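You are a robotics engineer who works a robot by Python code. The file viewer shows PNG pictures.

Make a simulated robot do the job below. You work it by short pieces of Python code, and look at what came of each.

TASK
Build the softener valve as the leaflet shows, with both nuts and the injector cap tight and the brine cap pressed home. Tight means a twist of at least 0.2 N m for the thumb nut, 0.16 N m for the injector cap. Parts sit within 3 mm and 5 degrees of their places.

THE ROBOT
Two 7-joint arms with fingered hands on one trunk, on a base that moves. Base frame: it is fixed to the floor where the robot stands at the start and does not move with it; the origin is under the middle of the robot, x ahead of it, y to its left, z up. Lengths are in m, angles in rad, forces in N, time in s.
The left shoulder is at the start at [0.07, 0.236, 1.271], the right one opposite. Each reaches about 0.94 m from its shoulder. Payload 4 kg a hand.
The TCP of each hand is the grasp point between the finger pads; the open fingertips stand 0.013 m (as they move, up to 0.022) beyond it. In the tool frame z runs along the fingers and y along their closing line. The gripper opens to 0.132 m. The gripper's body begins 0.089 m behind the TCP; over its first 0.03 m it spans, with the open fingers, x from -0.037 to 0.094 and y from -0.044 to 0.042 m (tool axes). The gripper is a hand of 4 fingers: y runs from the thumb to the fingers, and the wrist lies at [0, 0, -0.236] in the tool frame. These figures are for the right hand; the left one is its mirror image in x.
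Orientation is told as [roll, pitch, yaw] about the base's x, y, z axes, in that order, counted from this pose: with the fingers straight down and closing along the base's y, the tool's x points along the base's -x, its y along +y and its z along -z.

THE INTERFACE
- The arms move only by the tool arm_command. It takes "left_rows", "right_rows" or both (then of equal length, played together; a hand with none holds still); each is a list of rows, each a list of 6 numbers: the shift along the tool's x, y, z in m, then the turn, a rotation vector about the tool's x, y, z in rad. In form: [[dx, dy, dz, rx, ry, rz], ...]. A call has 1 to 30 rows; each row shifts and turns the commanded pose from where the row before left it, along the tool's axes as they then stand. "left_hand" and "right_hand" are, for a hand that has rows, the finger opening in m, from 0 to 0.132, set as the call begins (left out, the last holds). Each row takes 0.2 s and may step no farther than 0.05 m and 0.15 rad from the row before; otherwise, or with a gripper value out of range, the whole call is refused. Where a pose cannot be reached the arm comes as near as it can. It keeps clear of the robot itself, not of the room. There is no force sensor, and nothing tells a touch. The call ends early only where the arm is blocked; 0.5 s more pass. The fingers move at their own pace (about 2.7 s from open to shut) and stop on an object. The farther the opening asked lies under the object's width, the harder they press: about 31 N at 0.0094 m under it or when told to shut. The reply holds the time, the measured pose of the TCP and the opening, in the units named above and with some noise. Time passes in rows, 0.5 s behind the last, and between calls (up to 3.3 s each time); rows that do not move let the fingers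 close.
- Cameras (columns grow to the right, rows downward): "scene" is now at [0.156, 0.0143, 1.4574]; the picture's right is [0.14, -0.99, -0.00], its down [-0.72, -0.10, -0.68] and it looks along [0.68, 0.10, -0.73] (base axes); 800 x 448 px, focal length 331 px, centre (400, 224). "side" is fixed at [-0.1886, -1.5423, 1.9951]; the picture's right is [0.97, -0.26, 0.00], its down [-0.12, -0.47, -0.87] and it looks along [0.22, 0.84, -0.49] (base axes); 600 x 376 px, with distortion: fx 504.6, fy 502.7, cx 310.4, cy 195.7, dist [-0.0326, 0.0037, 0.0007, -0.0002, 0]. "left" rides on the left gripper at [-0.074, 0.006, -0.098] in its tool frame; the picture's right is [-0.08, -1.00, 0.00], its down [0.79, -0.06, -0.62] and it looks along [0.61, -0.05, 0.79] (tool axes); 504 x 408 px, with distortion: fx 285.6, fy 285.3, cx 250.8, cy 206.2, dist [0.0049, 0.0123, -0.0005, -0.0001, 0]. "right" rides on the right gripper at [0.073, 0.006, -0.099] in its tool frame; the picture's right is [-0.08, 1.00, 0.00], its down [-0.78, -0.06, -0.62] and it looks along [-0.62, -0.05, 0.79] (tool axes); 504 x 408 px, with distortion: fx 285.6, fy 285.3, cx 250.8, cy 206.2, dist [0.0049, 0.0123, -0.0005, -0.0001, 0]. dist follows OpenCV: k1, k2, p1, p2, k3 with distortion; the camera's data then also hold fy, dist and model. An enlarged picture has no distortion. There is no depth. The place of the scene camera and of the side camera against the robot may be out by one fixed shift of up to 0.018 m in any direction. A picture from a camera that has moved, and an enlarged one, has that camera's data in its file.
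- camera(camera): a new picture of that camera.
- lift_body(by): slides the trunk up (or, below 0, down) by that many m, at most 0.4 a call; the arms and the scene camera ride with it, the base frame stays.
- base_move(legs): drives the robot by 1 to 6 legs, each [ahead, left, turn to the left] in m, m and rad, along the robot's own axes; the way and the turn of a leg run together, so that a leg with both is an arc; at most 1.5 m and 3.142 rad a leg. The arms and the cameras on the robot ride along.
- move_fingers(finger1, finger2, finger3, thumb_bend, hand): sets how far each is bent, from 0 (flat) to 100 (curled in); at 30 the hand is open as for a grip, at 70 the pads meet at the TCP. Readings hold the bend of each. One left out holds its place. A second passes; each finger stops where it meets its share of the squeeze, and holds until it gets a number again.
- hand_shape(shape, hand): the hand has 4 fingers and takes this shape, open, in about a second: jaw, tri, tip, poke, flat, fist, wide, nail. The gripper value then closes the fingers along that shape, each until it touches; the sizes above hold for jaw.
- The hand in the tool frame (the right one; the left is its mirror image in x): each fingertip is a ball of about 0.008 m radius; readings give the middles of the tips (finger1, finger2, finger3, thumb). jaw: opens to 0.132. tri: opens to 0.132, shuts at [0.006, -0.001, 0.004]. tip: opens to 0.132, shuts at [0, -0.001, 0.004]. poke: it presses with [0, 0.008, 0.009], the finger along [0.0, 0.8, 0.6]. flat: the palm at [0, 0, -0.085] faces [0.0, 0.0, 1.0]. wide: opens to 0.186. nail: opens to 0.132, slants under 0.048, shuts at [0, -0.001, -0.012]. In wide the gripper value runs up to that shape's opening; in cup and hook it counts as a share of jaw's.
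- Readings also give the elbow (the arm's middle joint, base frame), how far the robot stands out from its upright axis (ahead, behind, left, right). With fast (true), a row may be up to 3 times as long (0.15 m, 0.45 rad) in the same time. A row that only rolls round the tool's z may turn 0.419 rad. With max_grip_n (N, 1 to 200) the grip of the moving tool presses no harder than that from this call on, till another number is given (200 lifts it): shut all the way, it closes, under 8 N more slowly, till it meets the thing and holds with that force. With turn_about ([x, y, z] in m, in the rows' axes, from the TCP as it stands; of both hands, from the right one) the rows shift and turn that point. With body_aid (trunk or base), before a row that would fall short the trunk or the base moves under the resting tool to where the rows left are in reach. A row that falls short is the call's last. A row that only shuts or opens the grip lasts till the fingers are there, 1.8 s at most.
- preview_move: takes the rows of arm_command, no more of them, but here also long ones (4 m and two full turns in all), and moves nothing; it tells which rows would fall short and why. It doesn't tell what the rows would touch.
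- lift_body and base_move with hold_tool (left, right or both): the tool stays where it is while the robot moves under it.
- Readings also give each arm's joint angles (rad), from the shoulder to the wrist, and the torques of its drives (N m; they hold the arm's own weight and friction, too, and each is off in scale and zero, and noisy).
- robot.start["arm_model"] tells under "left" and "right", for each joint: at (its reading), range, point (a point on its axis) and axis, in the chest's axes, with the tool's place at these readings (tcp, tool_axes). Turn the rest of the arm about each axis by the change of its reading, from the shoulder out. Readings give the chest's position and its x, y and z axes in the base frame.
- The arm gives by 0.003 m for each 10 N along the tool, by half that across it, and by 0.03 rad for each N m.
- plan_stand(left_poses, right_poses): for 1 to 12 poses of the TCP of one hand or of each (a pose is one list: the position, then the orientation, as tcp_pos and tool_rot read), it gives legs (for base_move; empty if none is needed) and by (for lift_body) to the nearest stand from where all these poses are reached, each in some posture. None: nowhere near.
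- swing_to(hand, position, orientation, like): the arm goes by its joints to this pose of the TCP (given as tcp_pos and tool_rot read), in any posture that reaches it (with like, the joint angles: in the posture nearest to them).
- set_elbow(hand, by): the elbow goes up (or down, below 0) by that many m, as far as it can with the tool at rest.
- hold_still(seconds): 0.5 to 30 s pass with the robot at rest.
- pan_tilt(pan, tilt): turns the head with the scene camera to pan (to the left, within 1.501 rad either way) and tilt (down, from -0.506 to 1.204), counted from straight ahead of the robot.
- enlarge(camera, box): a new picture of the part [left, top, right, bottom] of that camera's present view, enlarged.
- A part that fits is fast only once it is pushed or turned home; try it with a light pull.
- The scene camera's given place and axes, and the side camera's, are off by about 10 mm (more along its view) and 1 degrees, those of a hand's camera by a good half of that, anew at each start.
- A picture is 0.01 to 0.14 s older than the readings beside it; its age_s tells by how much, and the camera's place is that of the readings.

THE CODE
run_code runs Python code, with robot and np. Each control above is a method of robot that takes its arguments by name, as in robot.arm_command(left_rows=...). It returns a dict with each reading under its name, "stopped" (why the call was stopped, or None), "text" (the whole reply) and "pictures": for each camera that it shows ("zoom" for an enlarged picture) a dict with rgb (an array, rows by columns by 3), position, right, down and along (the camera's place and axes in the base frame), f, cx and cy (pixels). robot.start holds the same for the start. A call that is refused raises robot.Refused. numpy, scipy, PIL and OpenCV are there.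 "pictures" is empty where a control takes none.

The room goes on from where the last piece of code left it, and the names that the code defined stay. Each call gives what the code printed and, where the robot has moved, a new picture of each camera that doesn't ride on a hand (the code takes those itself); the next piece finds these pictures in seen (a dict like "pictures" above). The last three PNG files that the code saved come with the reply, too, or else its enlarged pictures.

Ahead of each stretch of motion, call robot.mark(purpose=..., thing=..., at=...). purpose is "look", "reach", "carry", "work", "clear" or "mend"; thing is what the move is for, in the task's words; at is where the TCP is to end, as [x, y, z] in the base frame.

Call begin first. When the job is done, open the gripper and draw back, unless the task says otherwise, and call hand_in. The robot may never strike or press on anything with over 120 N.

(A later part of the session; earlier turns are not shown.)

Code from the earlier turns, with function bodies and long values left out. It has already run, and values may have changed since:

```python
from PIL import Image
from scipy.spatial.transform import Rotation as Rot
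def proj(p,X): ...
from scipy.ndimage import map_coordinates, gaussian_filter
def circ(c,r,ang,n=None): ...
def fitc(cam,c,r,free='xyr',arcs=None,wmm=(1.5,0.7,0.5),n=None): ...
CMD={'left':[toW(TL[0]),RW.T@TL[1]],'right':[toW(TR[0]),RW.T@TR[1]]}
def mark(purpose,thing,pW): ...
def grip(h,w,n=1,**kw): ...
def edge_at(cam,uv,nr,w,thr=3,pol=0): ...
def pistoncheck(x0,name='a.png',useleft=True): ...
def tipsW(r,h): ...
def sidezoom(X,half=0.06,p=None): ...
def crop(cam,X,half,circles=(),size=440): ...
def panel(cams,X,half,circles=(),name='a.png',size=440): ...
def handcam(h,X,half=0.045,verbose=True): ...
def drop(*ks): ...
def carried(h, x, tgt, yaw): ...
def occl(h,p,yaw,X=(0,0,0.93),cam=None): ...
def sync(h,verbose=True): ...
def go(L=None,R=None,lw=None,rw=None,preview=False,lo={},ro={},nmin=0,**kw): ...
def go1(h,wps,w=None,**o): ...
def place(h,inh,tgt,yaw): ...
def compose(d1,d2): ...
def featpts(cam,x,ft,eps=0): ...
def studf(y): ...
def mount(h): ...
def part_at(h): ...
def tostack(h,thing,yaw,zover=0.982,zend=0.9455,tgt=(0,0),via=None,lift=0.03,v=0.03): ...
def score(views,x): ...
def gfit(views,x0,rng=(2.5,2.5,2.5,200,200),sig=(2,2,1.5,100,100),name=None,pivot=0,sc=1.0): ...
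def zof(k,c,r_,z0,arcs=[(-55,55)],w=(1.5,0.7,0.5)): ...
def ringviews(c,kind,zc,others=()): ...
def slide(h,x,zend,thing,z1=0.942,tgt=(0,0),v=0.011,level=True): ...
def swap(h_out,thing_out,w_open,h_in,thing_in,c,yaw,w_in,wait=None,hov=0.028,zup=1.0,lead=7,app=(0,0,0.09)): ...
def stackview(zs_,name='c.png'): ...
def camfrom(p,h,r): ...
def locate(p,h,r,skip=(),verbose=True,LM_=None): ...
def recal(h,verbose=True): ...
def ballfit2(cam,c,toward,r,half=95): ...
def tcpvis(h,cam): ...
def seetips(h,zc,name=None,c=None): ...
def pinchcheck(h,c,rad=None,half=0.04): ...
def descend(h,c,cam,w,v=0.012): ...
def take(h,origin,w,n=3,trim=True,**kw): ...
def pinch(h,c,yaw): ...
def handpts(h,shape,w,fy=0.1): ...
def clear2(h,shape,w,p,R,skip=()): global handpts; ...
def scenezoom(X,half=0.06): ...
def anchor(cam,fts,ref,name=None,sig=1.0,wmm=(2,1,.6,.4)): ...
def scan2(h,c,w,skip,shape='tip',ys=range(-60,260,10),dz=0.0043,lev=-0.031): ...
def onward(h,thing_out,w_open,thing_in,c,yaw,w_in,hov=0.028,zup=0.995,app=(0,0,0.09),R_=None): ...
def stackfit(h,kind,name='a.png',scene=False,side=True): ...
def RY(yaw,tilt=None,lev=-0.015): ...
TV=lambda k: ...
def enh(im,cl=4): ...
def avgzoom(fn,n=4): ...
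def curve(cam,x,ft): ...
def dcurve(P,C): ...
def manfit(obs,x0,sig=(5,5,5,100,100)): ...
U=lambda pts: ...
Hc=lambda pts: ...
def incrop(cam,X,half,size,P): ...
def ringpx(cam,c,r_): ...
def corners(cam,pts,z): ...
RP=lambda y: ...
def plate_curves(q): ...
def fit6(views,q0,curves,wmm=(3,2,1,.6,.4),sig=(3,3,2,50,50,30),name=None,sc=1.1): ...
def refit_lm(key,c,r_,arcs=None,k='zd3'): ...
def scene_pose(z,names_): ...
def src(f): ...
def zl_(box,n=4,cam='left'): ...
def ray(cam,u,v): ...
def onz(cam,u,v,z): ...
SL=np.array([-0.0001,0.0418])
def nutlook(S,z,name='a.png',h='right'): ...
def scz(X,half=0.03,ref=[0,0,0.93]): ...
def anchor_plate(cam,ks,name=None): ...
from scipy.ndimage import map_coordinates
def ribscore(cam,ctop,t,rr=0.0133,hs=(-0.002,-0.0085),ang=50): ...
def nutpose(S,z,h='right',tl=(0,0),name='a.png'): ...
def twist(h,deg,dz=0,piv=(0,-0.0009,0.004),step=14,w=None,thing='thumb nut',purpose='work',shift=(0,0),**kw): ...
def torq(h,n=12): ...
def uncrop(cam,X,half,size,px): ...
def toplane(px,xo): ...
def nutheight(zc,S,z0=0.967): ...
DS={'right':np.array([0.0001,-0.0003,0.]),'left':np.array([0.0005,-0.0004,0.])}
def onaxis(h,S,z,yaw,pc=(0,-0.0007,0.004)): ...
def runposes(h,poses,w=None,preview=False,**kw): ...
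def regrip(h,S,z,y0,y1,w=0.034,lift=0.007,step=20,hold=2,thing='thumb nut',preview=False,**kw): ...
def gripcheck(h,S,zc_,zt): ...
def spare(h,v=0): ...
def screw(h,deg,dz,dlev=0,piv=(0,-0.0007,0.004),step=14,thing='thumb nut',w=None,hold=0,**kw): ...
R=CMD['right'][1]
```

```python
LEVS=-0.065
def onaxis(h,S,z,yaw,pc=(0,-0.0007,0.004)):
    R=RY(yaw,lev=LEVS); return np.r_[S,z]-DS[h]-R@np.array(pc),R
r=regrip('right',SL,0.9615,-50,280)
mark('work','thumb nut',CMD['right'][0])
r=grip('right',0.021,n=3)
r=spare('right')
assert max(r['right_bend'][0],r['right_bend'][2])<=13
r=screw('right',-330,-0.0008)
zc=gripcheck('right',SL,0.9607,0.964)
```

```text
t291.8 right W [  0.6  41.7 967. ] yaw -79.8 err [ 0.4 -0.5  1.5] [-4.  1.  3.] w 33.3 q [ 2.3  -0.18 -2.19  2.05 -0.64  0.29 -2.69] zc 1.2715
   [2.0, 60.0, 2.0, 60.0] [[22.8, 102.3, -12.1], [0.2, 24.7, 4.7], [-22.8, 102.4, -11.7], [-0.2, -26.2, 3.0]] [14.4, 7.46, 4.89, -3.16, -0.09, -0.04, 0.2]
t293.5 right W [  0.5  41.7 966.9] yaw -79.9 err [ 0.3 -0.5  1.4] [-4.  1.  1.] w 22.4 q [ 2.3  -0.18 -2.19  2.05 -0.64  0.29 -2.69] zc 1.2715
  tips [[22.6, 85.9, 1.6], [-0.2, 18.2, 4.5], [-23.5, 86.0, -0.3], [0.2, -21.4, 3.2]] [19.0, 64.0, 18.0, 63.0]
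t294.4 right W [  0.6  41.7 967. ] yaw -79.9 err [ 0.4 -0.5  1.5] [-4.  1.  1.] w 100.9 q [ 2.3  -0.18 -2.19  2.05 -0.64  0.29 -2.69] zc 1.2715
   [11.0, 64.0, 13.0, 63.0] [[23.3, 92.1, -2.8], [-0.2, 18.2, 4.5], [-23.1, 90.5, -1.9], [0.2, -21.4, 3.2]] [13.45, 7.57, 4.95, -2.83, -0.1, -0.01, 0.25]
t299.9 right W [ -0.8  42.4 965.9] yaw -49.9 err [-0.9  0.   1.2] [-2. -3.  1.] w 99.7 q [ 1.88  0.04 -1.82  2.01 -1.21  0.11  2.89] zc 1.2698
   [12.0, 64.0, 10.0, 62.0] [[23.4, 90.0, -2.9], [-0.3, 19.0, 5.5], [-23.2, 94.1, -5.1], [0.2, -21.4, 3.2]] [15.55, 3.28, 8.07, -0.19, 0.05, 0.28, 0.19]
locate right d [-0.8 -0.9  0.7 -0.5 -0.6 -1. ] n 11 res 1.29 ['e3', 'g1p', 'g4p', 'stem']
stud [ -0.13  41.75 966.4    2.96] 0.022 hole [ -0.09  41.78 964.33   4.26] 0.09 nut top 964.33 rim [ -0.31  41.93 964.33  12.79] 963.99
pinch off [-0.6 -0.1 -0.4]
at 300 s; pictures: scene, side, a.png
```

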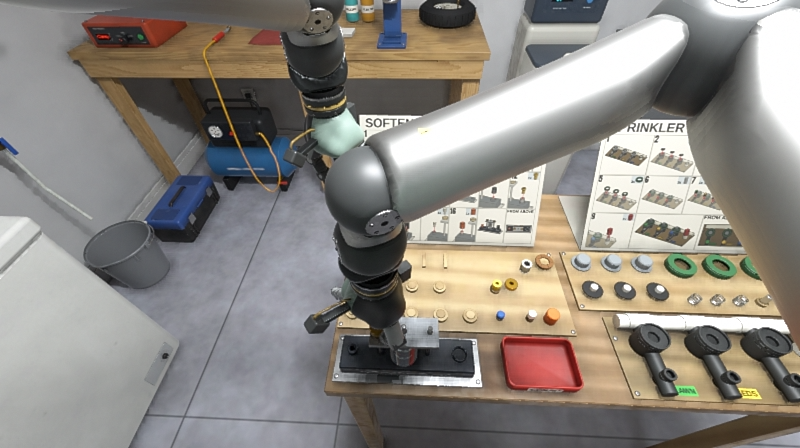

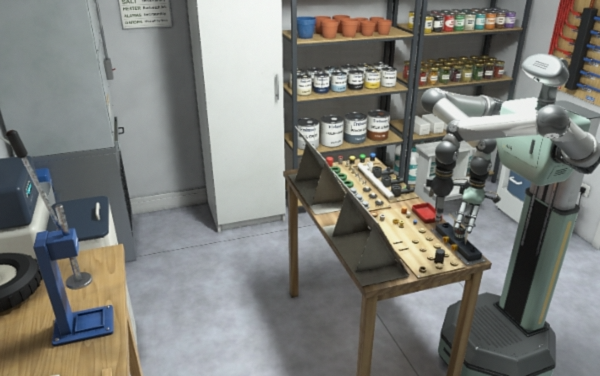

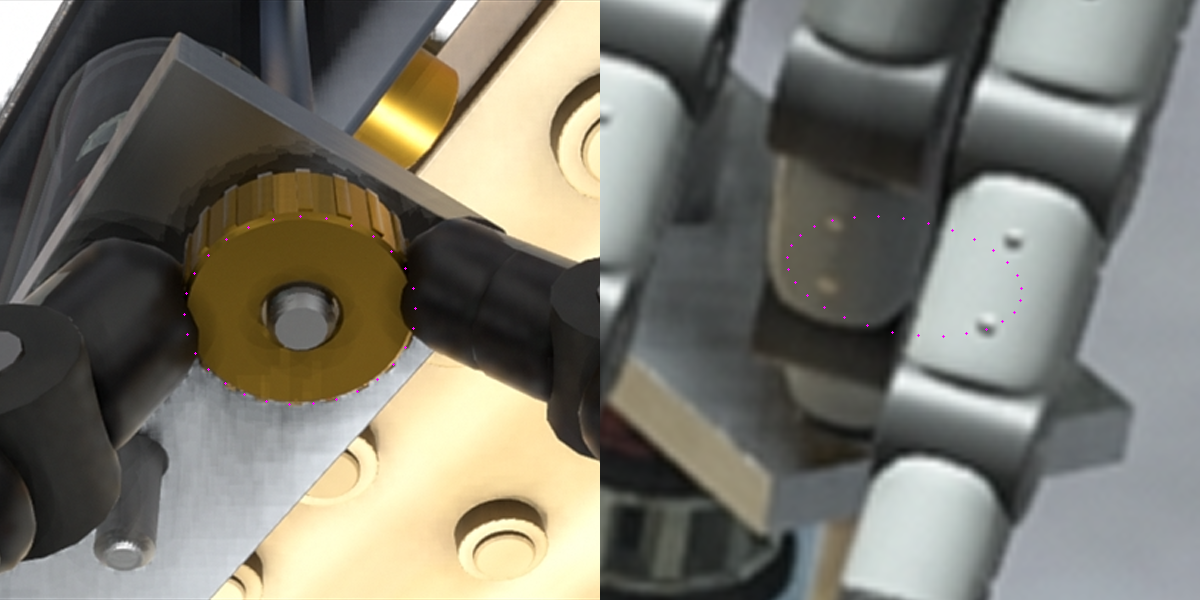

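```python
r=regrip('right',SL,0.9598,-50,280)
mark('work','thumb nut',CMD['right'][0])
r=grip('right',0.021,n=3)
r=spare('right')
assert max(r['right_bend'][0],r['right_bend'][2])<=14
r=screw('right',-140,0)
zc=gripcheck('right',SL,0.9598,0.9635)
```

```text
t305.6 right W [  0.2  42.8 965. ] yaw -80.1 err [-0.1  0.6  1.2] [ 2.  2. -2.] w 32.3 q [ 2.3  -0.18 -2.2   2.05 -0.63  0.29 -2.69] zc 1.2703
   [3.0, 60.0, 2.0, 60.0] [[23.6, 98.8, -8.5], [0.5, 24.3, 6.5], [-23.1, 101.2, -11.3], [0.5, -25.9, 3.0]] [13.85, 8.24, 4.81, -2.78, -0.05, -0.16, 0.2]
t307.3 right W [ -0.1  42.8 964.8] yaw -80.0 err [-0.4  0.7  1. ] [ 1.  2. -1.] w 23.6 q [ 2.3  -0.18 -2.2   2.05 -0.63  0.29 -2.68] zc 1.2703
  tips [[22.9, 85.0, 0.9], [-0.1, 18.2, 5.3], [-23.3, 81.1, 2.1], [-0.1, -20.2, 3.2]] [19.0, 64.0, 23.0, 62.0]
t308.2 right W [ -0.1  42.8 964.8] yaw -80.0 err [-0.4  0.7  1. ] [ 1.  2. -1.] w 100.1 q [ 2.3  -0.18 -2.2   2.05 -0.63  0.29 -2.68] zc 1.2703
   [12.0, 64.0, 10.0, 62.0] [[23.9, 90.4, -3.1], [-0.1, 18.2, 5.3], [-22.8, 95.7, -6.0], [-0.1, -20.2, 3.2]] [13.82, 8.43, 4.63, -3.18, -0.13, -0.05, 0.24]
t311.1 right W [ -2.4  40.6 965.2] yaw 139.9 err [-1.9 -1.2  1.4] [ 1.  2. -2.] w 103.8 q [ 2.01 -0.06 -1.97  1.91 -1.06  0.34 -0.44] zc 1.2716
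   [9.0, 64.0, 7.0, 62.0] [[22.5, 95.1, -4.7], [-0.1, 18.2, 5.3], [-23.4, 96.6, -7.9], [-0.1, -20.2, 3.2]] [16.18, 5.73, 7.11, -2.45, -0.58, 0.13, 0.21]
locate right d [-0.8 -0.8 -1.8 -0.3 -0.6 -6.4] n 3 res 0.86 []
stud [  0.21  41.61 966.4    3.02] 0.017 hole [  0.24  41.63 964.27   4.36] 0.084 nut top 964.27 rim [  0.4   41.58 964.27  12.57] 964.05
pinch off [ 1.4  0.7 -2.6]
at 311 s; pictures: scene, side, a.png
```

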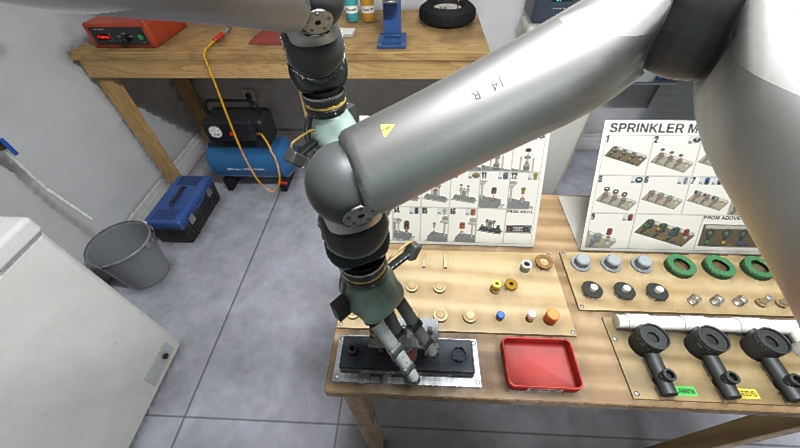

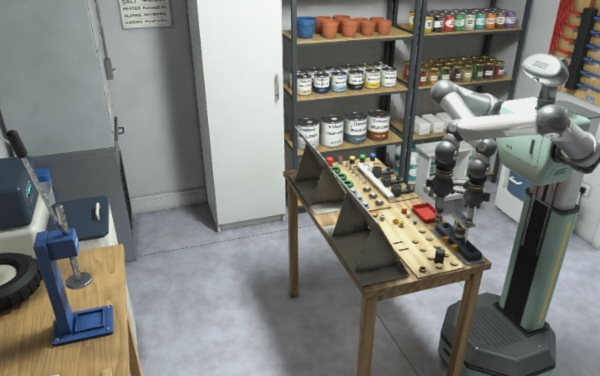

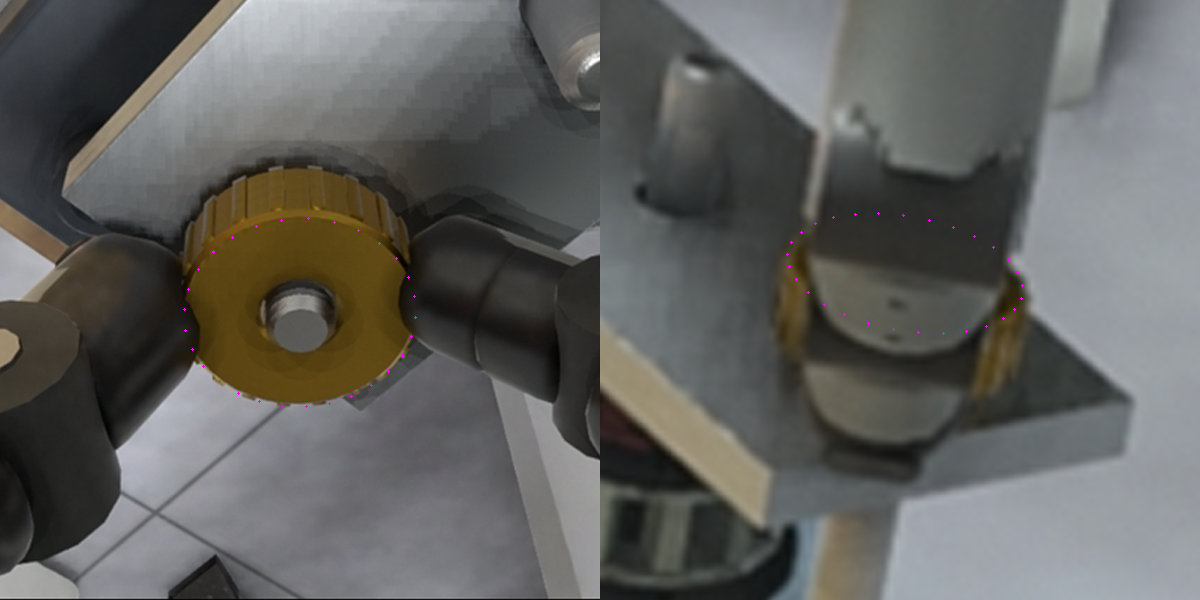

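```python
def ribphase(zc,S,zt):
    a0=np.arctan2(zc['position'][1]-S[1],zc['position'][0]-S[0]); A=a0+np.radians(np.arange(-55,55,0.4)); g=gaussian_filter(zc['rgb'].astype(float).sum(2),0.7); I=[]
    vs,_,_=fitc(zc,np.r_[S,0.9664],0.003,wmm=(.8,.4,.3))
    for hh in np.linspace(-0.0025,-0.008,10):
        uv=proj(zc,circ(np.r_[vs[:2],zt+hh],0.0134,A)); I.append(map_coordinates(g,[uv[:,1]-0.5,uv[:,0]-0.5],order=1))
    d=np.abs(np.diff(np.mean(I,0))); A=(A[1:]+A[:-1])/2; d=d-d.mean()
    sp={n:(d*np.exp(-1j*n*A)).sum() for n in (16,18,20,22,24)}
    return {n:(round(abs(v)),round(float(np.degrees(-np.angle(v))/n%(360/n)),1)) for n,v in sp.items()}
print(ribphase(zc,SL,0.9636))
p,R=CMD['right']
r=runposes('right',[(p+[-0.0005,-0.0003,-0.001],R)]*3,0.016,max_grip_n=22)
r=screw('right',-60,-0.0001,step=10)
zc=gripcheck('right',SL,0.9595,0.9633); print(ribphase(zc,SL,0.9633))
```

```text
{16: (133, 2.0), 18: (114, 2.1), 20: (221, 16.9), 22: (90, 11.1), 24: (100, 13.9)}
t312.1 right W [ -1.9  42.4 964. ] yaw 139.9 err [-0.9  0.9  1.2] [ 1.  1. -2.] w 23.7 q [ 2.01 -0.06 -1.97  1.91 -1.06  0.34 -0.44] zc 1.2716
   [18.0, 65.0, 17.0, 62.0] [[22.7, 87.4, -0.9], [0.5, 17.5, 3.9], [-23.1, 88.6, -0.4], [-0.1, -20.2, 3.2]] [15.39, 4.09, 6.31, -0.92, -0.22, 0.69, 0.29]
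t313.9 right W [ -1.6  42.9 964.1] yaw 80.0 err [-0.5  1.   1.4] [ 1. -0. -1.] w 23.4 q [ 1.9   0.03 -1.87  1.92 -1.15  0.26  0.55] zc 1.2721
   [26.0, 65.0, 26.0, 62.0] [[22.9, 78.2, 3.9], [0.5, 17.5, 3.9], [-22.6, 78.0, 4.1], [0.4, -20.4, 2.7]] [15.98, 4.74, 7.11, -0.44, -1.08, 0.27, 0.23]
locate right d [ 0.4 -0.2 -1.4 -0.4 -1.1 -0.4] n 4 res 1.32 ['g3p']
stud [ -0.37  41.88 966.4    3.43] 0.114 hole [ -0.29  41.86 965.33   4.69] 0.087 nut top 965.34 rim [  0.04  41.81 965.34  12.8 ] 965.39
pinch off [-0.5  0.4 -1.9]
{16: (86, 6.5), 18: (135, 3.9), 20: (202, 11.5), 22: (22, 0.7), 24: (122, 0.7)}
at 314 s; pictures: scene, side, a.png
```

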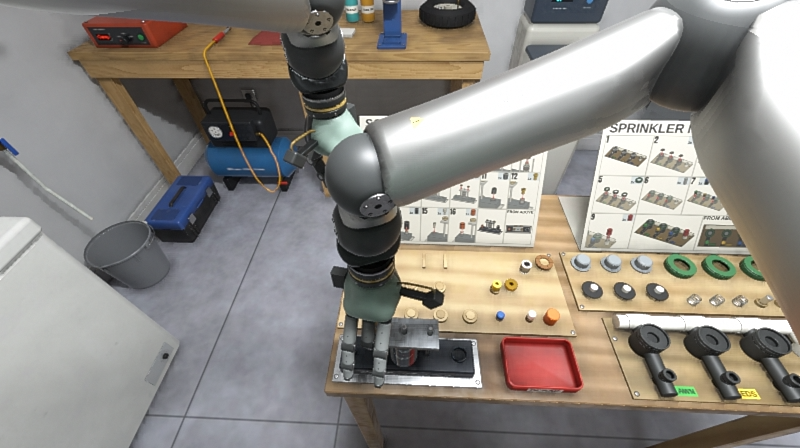

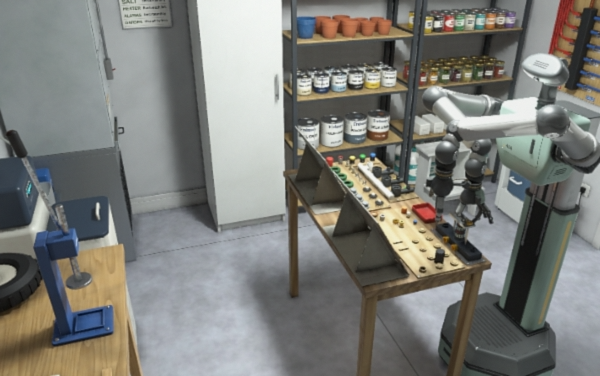

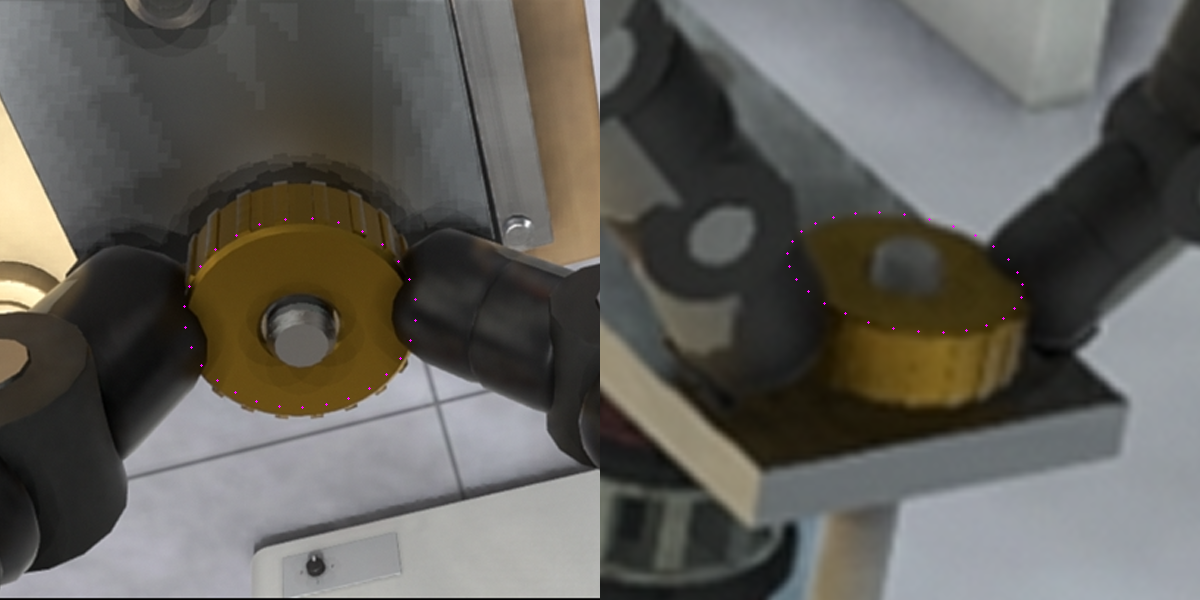

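```python
r=screw('right',-60,-0.0001,step=10)
zc=gripcheck('right',SL,0.9595,0.963); print(ribphase(zc,SL,0.963))
```

```text
t315.7 right W [ -1.2  43.8 963.4] yaw 19.9 err [-0.3  1.6  0.8] [-4. -5. -3.] w 23.5 q [ 1.85  0.07 -1.82  1.97 -1.19  0.16  1.61] zc 1.2722
   [26.0, 65.0, 26.0, 63.0] [[22.9, 78.2, 3.9], [-0.8, 16.8, 4.8], [-22.6, 78.0, 4.1], [0.0, -20.2, 1.6]] [15.8, 3.63, 7.43, -0.41, -0.14, 0.44, 0.22]
locate right d [-1.4 -0.5 -0.3  3.6 -0.3 -3. ] n 4 res 1.14 ['e1']
stud [ -0.11  41.74 966.4    2.97] 0.028 hole [ -0.11  41.76 962.52   4.46] 0.035 nut top 962.52 rim [  0.31  41.92 962.52  12.87] 963.14
pinch off [-0.6 -0.   0.2]
{16: (193, 11.9), 18: (82, 4.8), 20: (300, 3.7), 22: (133, 3.6), 24: (133, 13.4)}
at 316 s; pictures: scene, side, a.png
```

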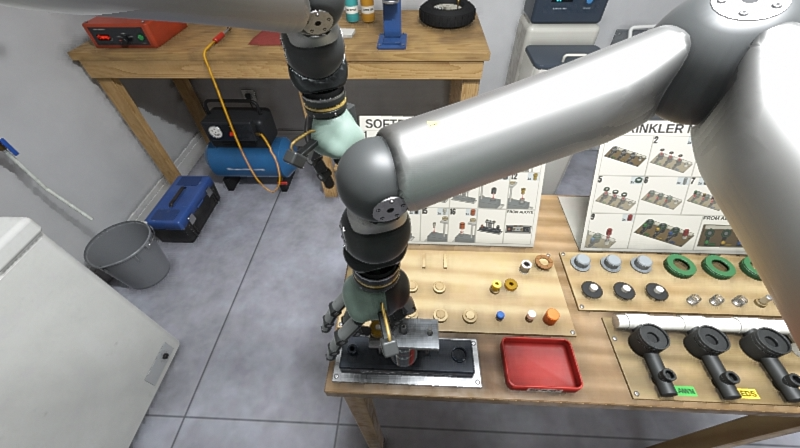

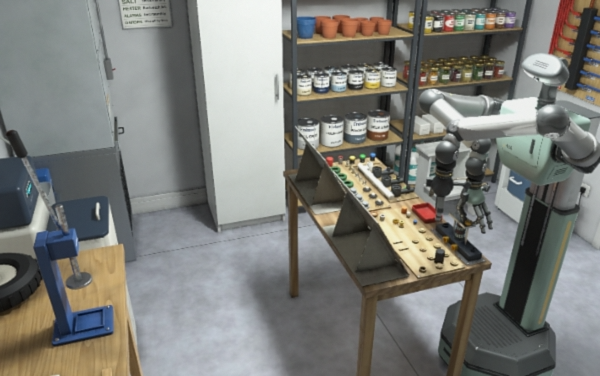

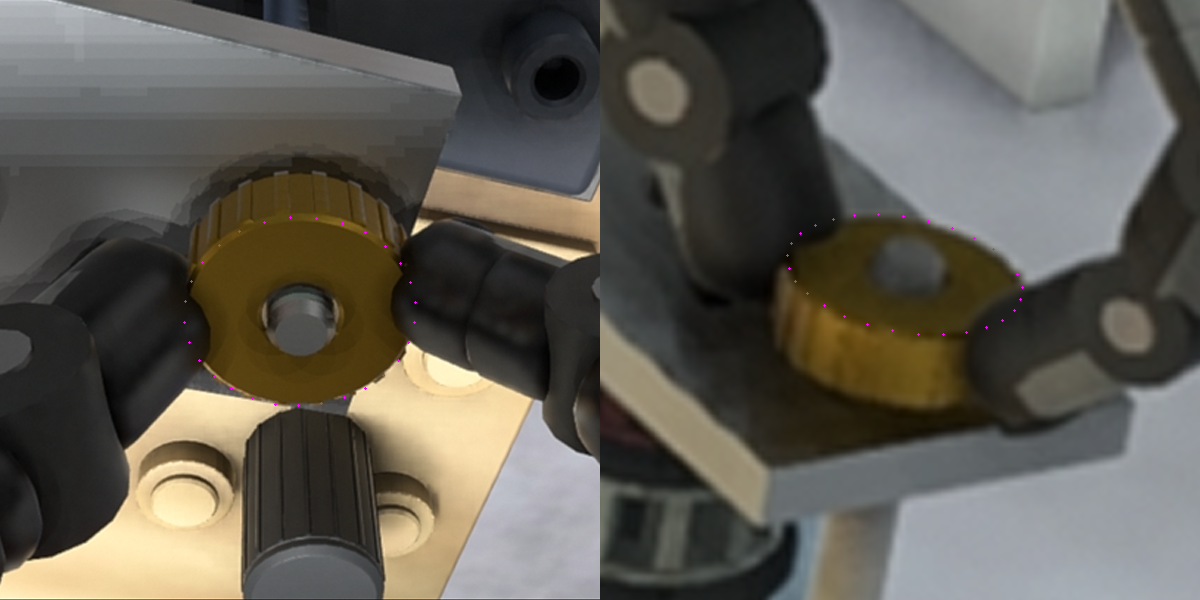

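```python
r=screw('right',-35,0,step=8)
zc=gripcheck('right',SL,0.9595,0.963); print(ribphase(zc,SL,0.963))
```

```text
t317.1 right W [ -1.1  43.6 963.5] yaw -14.9 err [-0.5  1.4  0.9] [-4.  1.  1.] w 23.2 q [ 1.86  0.06 -1.82  2.   -1.19  0.13  2.25] zc 1.2699
   [26.0, 65.0, 26.0, 63.0] [[22.9, 78.2, 3.9], [-0.8, 16.8, 4.8], [-22.6, 78.0, 4.1], [0.0, -20.2, 1.6]] [15.51, 3.72, 8.04, 0.22, -0.11, 0.49, 0.22]
locate right d [-1.5 -0.2  0.7 -0.6 -0.1 -0.2] n 5 res 0.89 []
stud [  0.02  41.85 966.4    2.95] 0.015 hole [  0.02  41.85 962.4    4.47] 0.052 nut top 962.41 rim [  0.38  41.76 962.41  12.8 ] 962.93
pinch off [-0.9 -0.1  0.4]
{16: (245, 21.8), 18: (140, 11.4), 20: (341, 5.3), 22: (164, 2.1), 24: (99, 8.5)}
at 317 s; pictures: scene, side, a.png
```

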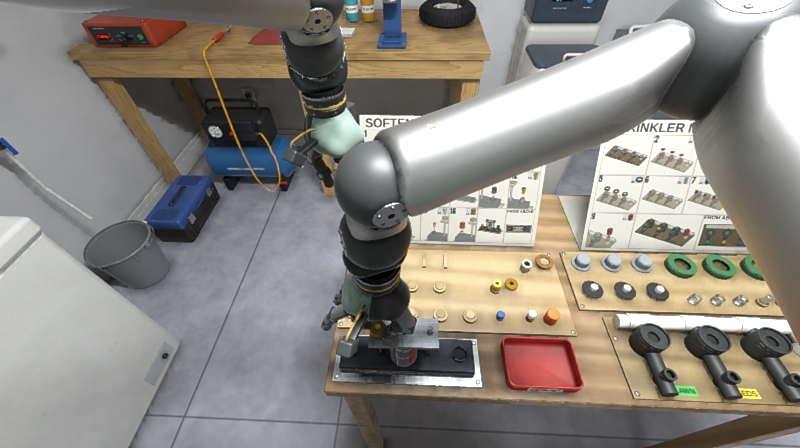

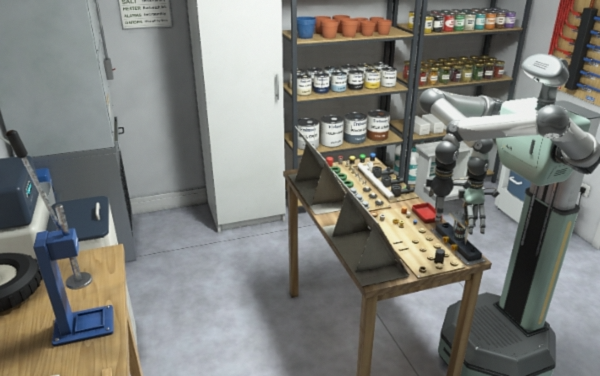

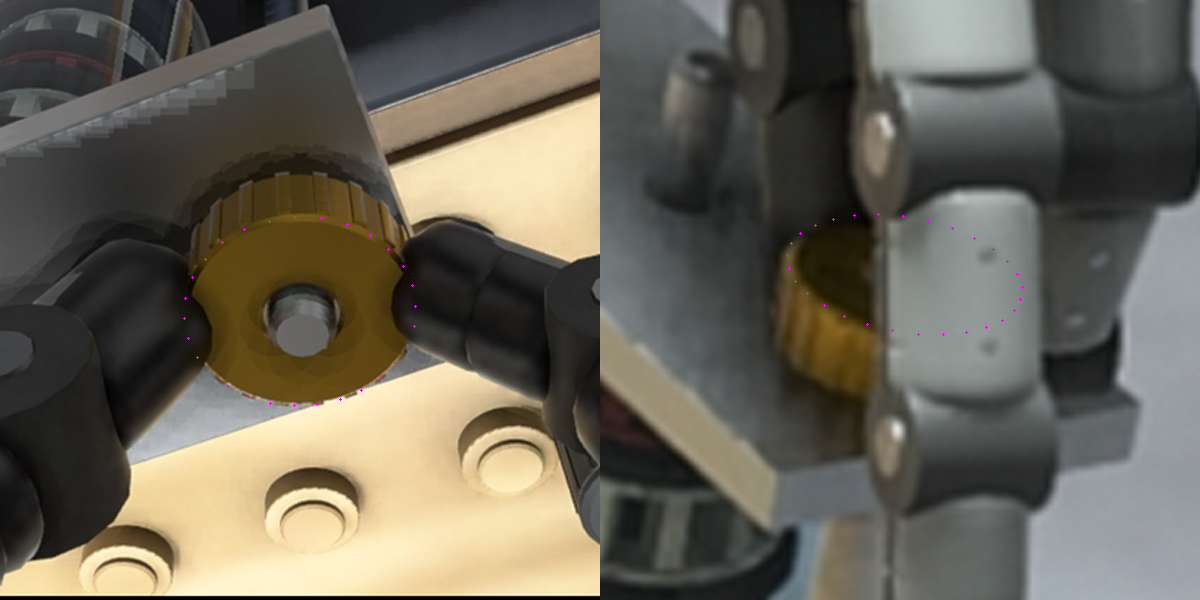

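```python
r=screw('right',-37,0,step=8)
zc=gripcheck('right',SL,0.9595,0.9628); print(ribphase(zc,SL,0.9628))
```

```text
t318.7 right W [ -0.9  43.4 963.3] yaw -52.2 err [-0.5  1.3  0.7] [-4. -1. -3.] w 23.3 q [ 1.87  0.03 -1.82  2.   -1.22  0.1   2.92] zc 1.2706
   [26.0, 65.0, 27.0, 63.0] [[22.9, 78.2, 3.9], [-0.8, 16.8, 4.8], [-23.4, 76.9, 4.2], [0.0, -20.2, 1.6]] [15.71, 4.06, 8.62, -0.65, -0.25, 0.31, 0.22]
locate right d [-0.8  0.4  0.5 -0.3 -1.8 -1.6] n 12 res 1.54 ['e3', 'g1p', 'g2p', 'g5p']
stud [ -0.08  41.88 966.4    2.96] 0.01 hole [ -0.06  41.89 962.26   4.47] 0.03 nut top 962.26 rim [  0.14  41.49 962.26  12.92] 962.88
pinch off [-0.6  0.   0. ]
{16: (184, 6.1), 18: (210, 14.5), 20: (345, 4.5), 22: (160, 12.3), 24: (289, 2.2)}
at 319 s; pictures: scene, side, a.png
```

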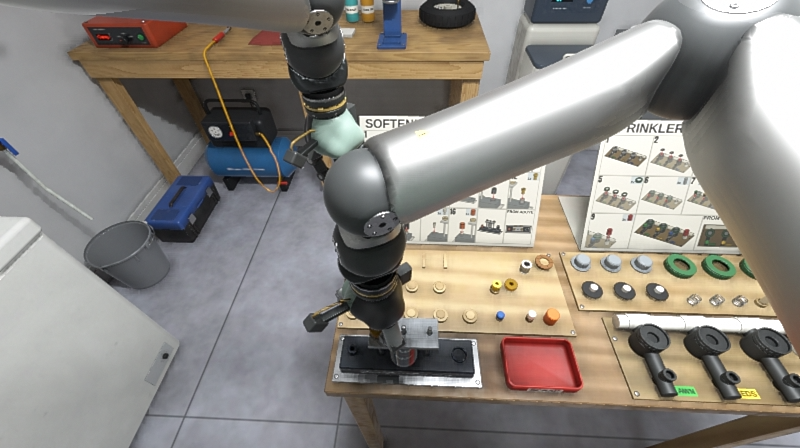

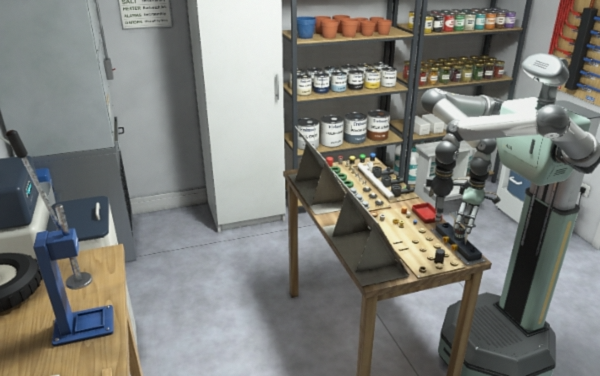

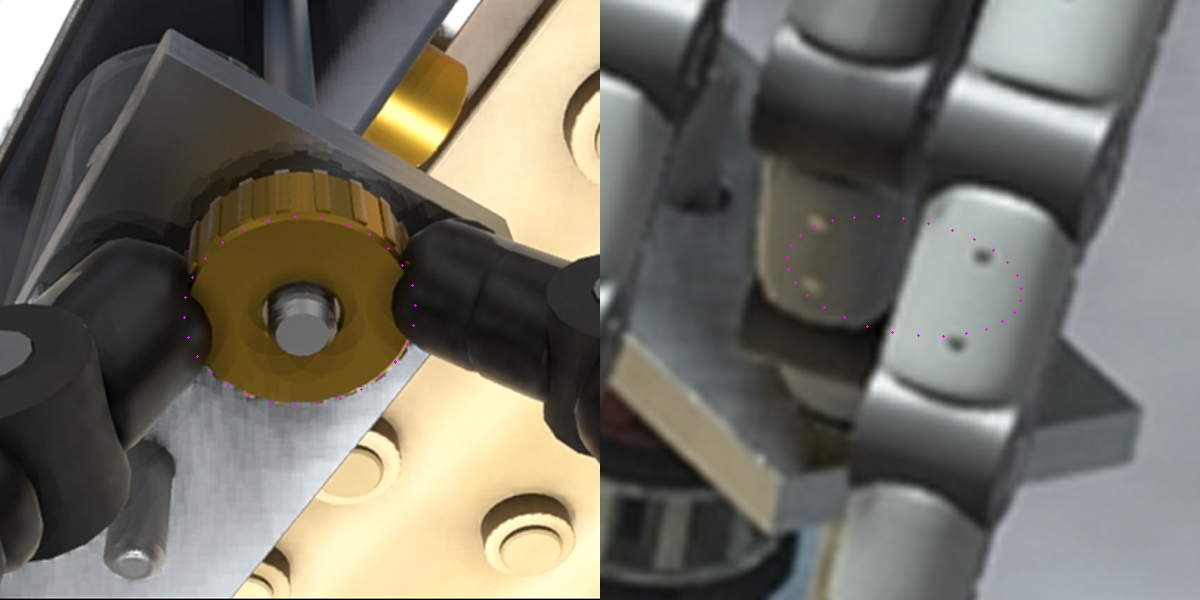

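```python
r=regrip('right',SL,0.9595,-52,148)
mark('work','thumb nut',CMD['right'][0])
r=grip('right',0.016,n=4)
zc=handcam('right',np.r_[SL,0.9595],0.035); print(ribphase(zc,SL,0.9628)); i0=crop(zc,np.r_[SL,0.9595],0.035,[],600)
r=screw('right',-55,0,step=9)
zc=gripcheck('right',SL,0.9595,0.9627); print(ribphase(zc,SL,0.9627))
Image.fromarray(np.concatenate([i0,np.array(Image.open('a.png'))],1)).save('a.png')
```

```text
t323.2 right W [ -0.4  41.7 964.3] yaw 148.2 err [ 0.  -0.1  0.8] [-3.  1.  4.] w 34.6 q [ 2.21 -0.17 -2.15  1.94 -0.76  0.43 -0.48] zc 1.2706
   [1.0, 60.0, 2.0, 59.0] [[23.3, 103.3, -11.8], [-0.2, 25.2, 4.9], [-21.9, 101.1, -10.1], [-0.1, -27.3, 3.0]] [14.58, 7.75, 5.75, -2.72, -0.18, 0.06, 0.27]
t325.1 right W [  0.   41.1 964.4] yaw 148.0 err [ 0.5 -0.6  0.9] [-0.  1.  0.] w 23.4 q [ 2.21 -0.16 -2.15  1.94 -0.76  0.43 -0.48] zc 1.2706
  tips [[23.3, 86.5, -0.2], [0.6, 18.4, 5.1], [-23.3, 84.2, 1.8], [-0.3, -20.6, 3.0]] [19.0, 64.0, 18.0, 62.0]
locate right d [ 0.9 -0.3  0.1  0.3 -3.6 -4.1] n 5 res 1.42 ['stem']
{16: (85, 2.2), 18: (86, 6.8), 20: (236, 3.7), 22: (158, 0.3), 24: (40, 5.0)}
t327.0 right W [ -0.9  42.2 964.1] yaw 93.1 err [-0.2  0.1  0.6] [-4. -3.  2.] w 22.8 q [ 2.09 -0.06 -2.05  1.94 -0.9   0.37  0.4 ] zc 1.271
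   [26.0, 65.0, 19.0, 63.0] [[22.9, 77.7, 3.8], [-0.6, 17.1, 5.1], [-23.3, 84.2, 1.8], [-0.1, -20.3, 3.3]] [15.69, 6.46, 7.68, -3.42, 0.57, -0.04, 0.29]
locate right d [ 0.9 -0.8 -0.3  0.1 -3.1 -4.6] n 5 res 1.33 ['e2']
stud [  0.3   41.82 966.4    3.  ] 0.02 hole [  0.34  41.82 962.03   4.5 ] 0.04 nut top 962.04 rim [  0.32  42.23 962.04  12.98] 962.61
pinch off [ 0.  -0.4 -0.8]
{16: (181, 4.7), 18: (148, 0.8), 20: (301, 12.1), 22: (116, 5.2), 24: (161, 2.5)}
at 327 s; pictures: scene, side, a.png
```

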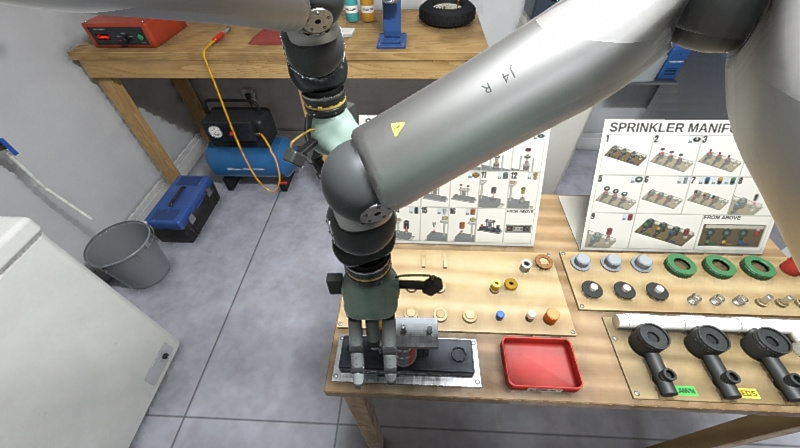

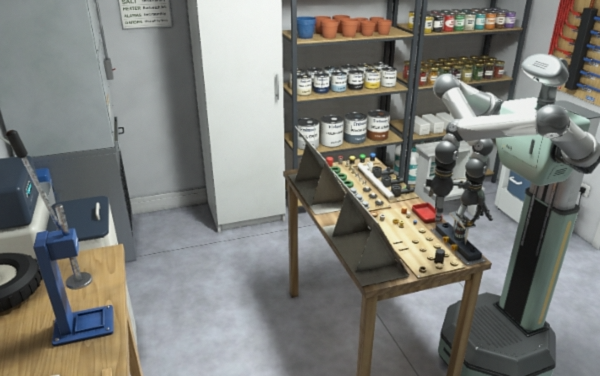

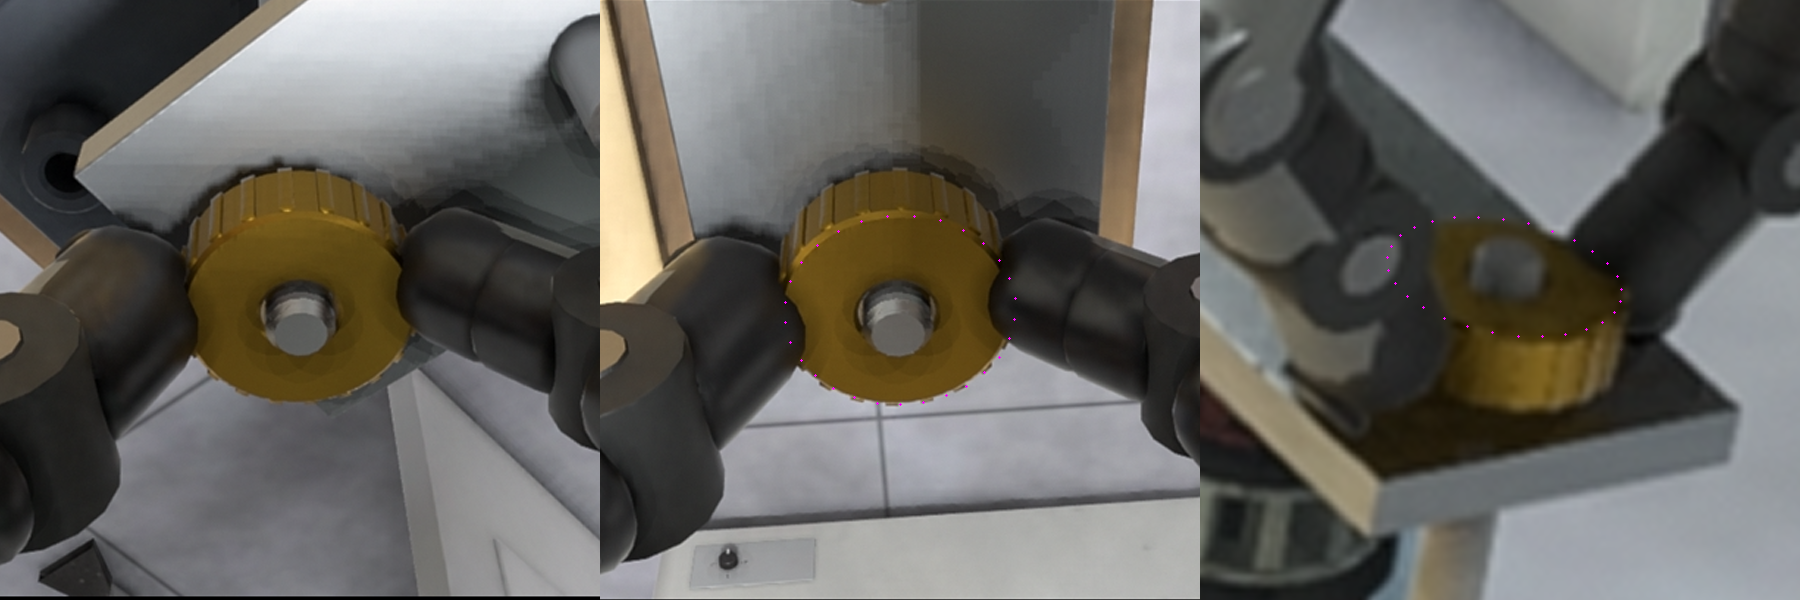

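```python
i0=crop(zc,np.r_[SL,0.9595],0.02,[],600)
r=screw('right',-27,0,step=8)
zc=gripcheck('right',SL,0.9595,0.9627); print(ribphase(zc,SL,0.9627))
Image.fromarray(np.concatenate([i0,crop(zc,np.r_[SL,0.9595],0.02,[],600),np.array(Image.open('a.png'))[:,600:]],1)).save('a.png')
```

```text
t328.2 right W [ -0.8  42.7 963.5] yaw 66.1 err [-0.2  0.4 -0. ] [-4. -0.  1.] w 22.8 q [ 2.04 -0.02 -2.01  1.95 -0.95  0.32  0.85] zc 1.2704
   [26.0, 65.0, 19.0, 63.0] [[22.9, 77.7, 3.8], [-0.6, 17.1, 5.1], [-23.3, 84.2, 1.8], [-0.1, -20.3, 3.3]] [17.0, 4.94, 8.99, -2.86, 0.36, -0.22, 0.23]
locate right d [ 1.  -0.5  0.5  2.4 -4.7 -5.5] n 5 res 1.1 ['g3p']
stud [  0.01  41.84 966.4    2.96] 0.032 hole [  0.01  41.83 962.07   4.41] 0.042 nut top 962.06 rim [  0.22  42.17 962.06  12.77] 962.61
pinch off [-1.2 -0.2  0.5]
{16: (175, 0.1), 18: (49, 13.1), 20: (269, 3.9), 22: (166, 9.7), 24: (105, 6.9)}
at 328 s; pictures: scene, side, a.png
```

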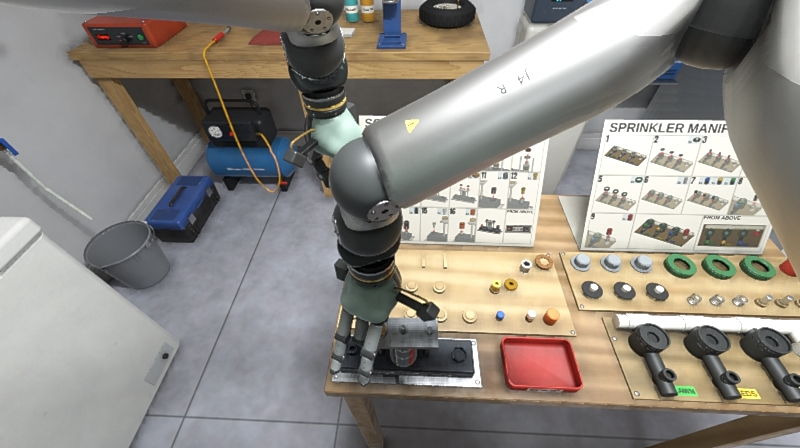

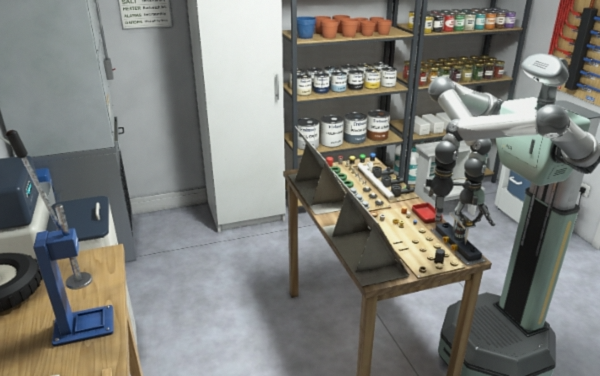

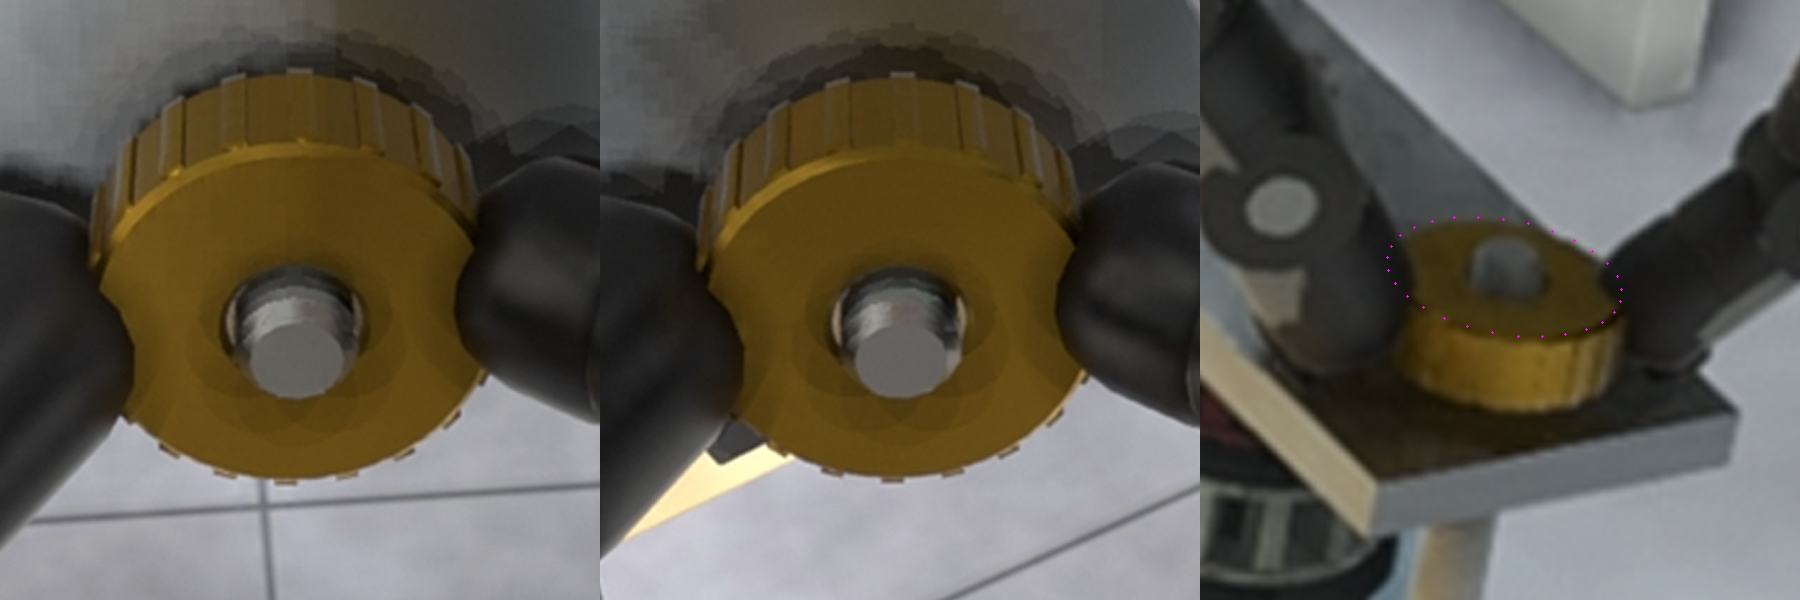

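```python
def tighten(h,S,deg,zt,zc_=0.9595,dz=0,step=8):
    global zc
    i0=crop(zc,np.r_[S,zc_],0.02,[],600)
    r=screw(h,deg,dz,step=step)
    zc=gripcheck(h,S,zc_,zt); print(ribphase(zc,S,zt)[20])
    Image.fromarray(np.concatenate([i0,crop(zc,np.r_[S,zc_],0.02,[],600),np.array(Image.open('a.png'))[:,600:]],1)).save('a.png'); return r
r=tighten('right',SL,-45,0.9625)
```

```text
t329.9 right W [ -0.7  42.6 963.6] yaw 21.1 err [-0.3  0.1  0.1] [-2.  0.  2.] w 23.1 q [ 1.96  0.04 -1.92  1.99 -1.05  0.21  1.62] zc 1.2698
   [26.0, 65.0, 19.0, 63.0] [[22.9, 77.7, 3.8], [-0.2, 17.8, 5.1], [-23.3, 84.2, 1.8], [-0.1, -20.3, 3.3]] [17.07, 4.17, 8.24, -1.61, -0.15, 0.13, 0.31]
locate right d [-0.4 -0.5 -1.   3.7  1.4 -1.5] n 6 res 0.63 []
stud [ -0.11  41.73 966.4    2.98] 0.033 hole [ -0.14  41.83 963.68   4.63] 0.099 nut top 963.7 rim [  3.06  42.44 963.7   10.23] 968.04
pinch off [-0.3 -0.1 -0.6]
(301, 14.1)
at 330 s; pictures: scene, side, a.png
```

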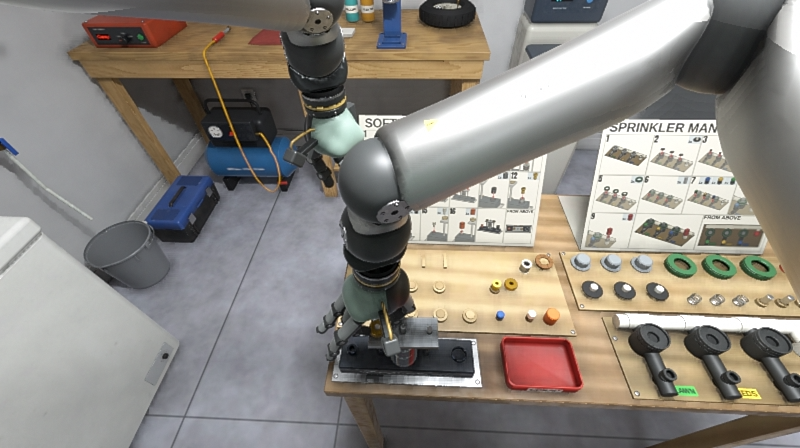

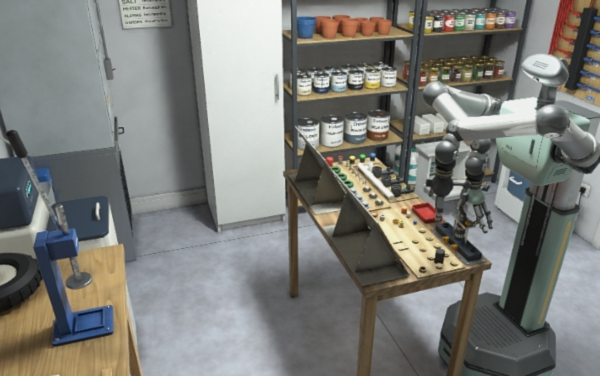

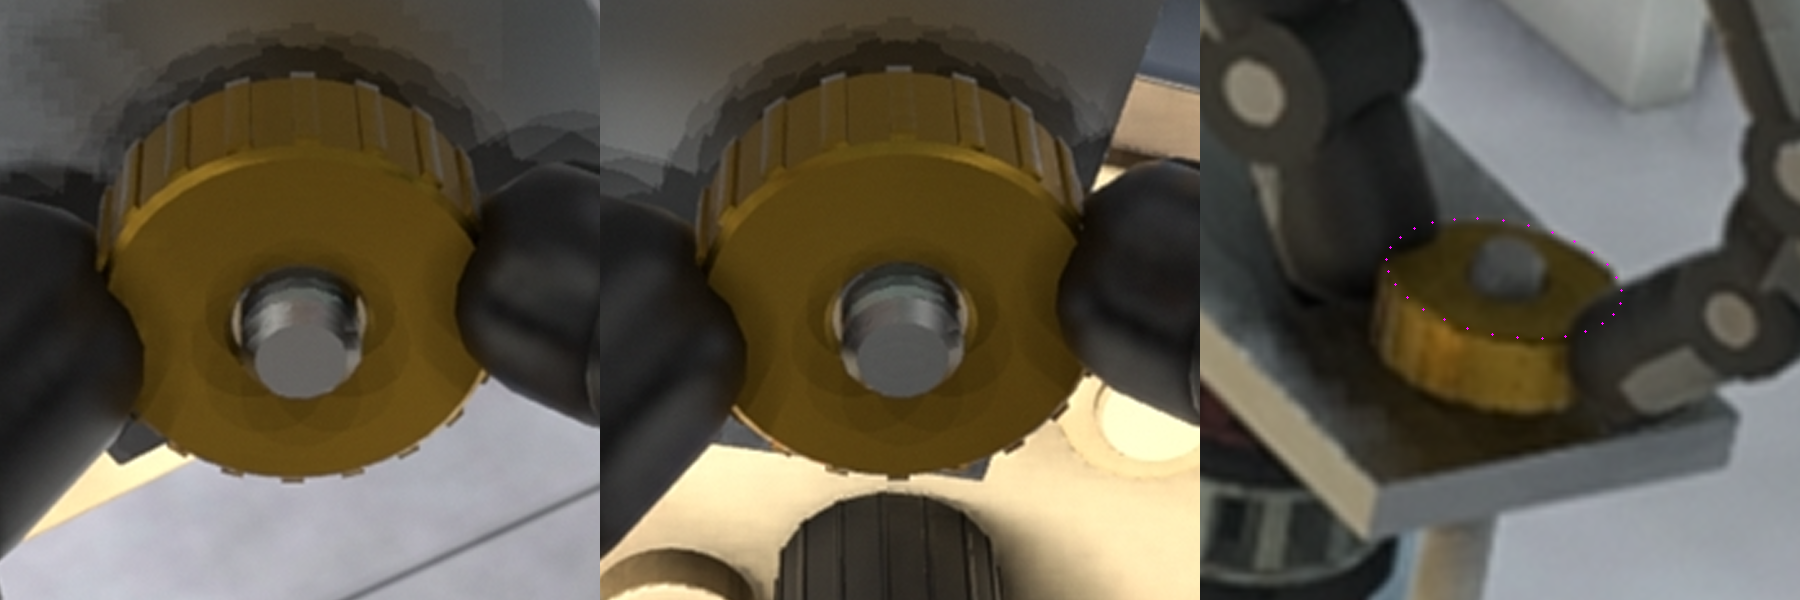

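```python
r=tighten('right',SL,-27,0.9624)
```

```text
t331.1 right W [ -0.5  42.7 963.5] yaw -5.9 err [-0.4  0.1 -0. ] [-7.  3.  2.] w 23.1 q [ 1.92  0.04 -1.88  2.   -1.11  0.17  2.1 ] zc 1.2706
   [26.0, 65.0, 19.0, 63.0] [[22.9, 77.7, 3.8], [-0.1, 17.0, 5.4], [-23.3, 84.2, 1.8], [-0.1, -20.3, 3.3]] [16.28, 3.38, 9.48, -1.42, 0.56, -0.23, 0.3]
locate right d [-0.6 -0.9 -1.1 -1.   1.  -3.7] n 6 res 0.67 ['e2']
stud [ -0.07  41.78 966.4    2.99] 0.021 hole [ -0.07  41.71 963.21   4.38] 0.094 nut top 963.22 rim [ -0.68  41.95 963.22  12.75] 962.33
pinch off [-0.3  0.1 -0.7]
(320, 5.8)
at 331 s; pictures: scene, side, a.png
```

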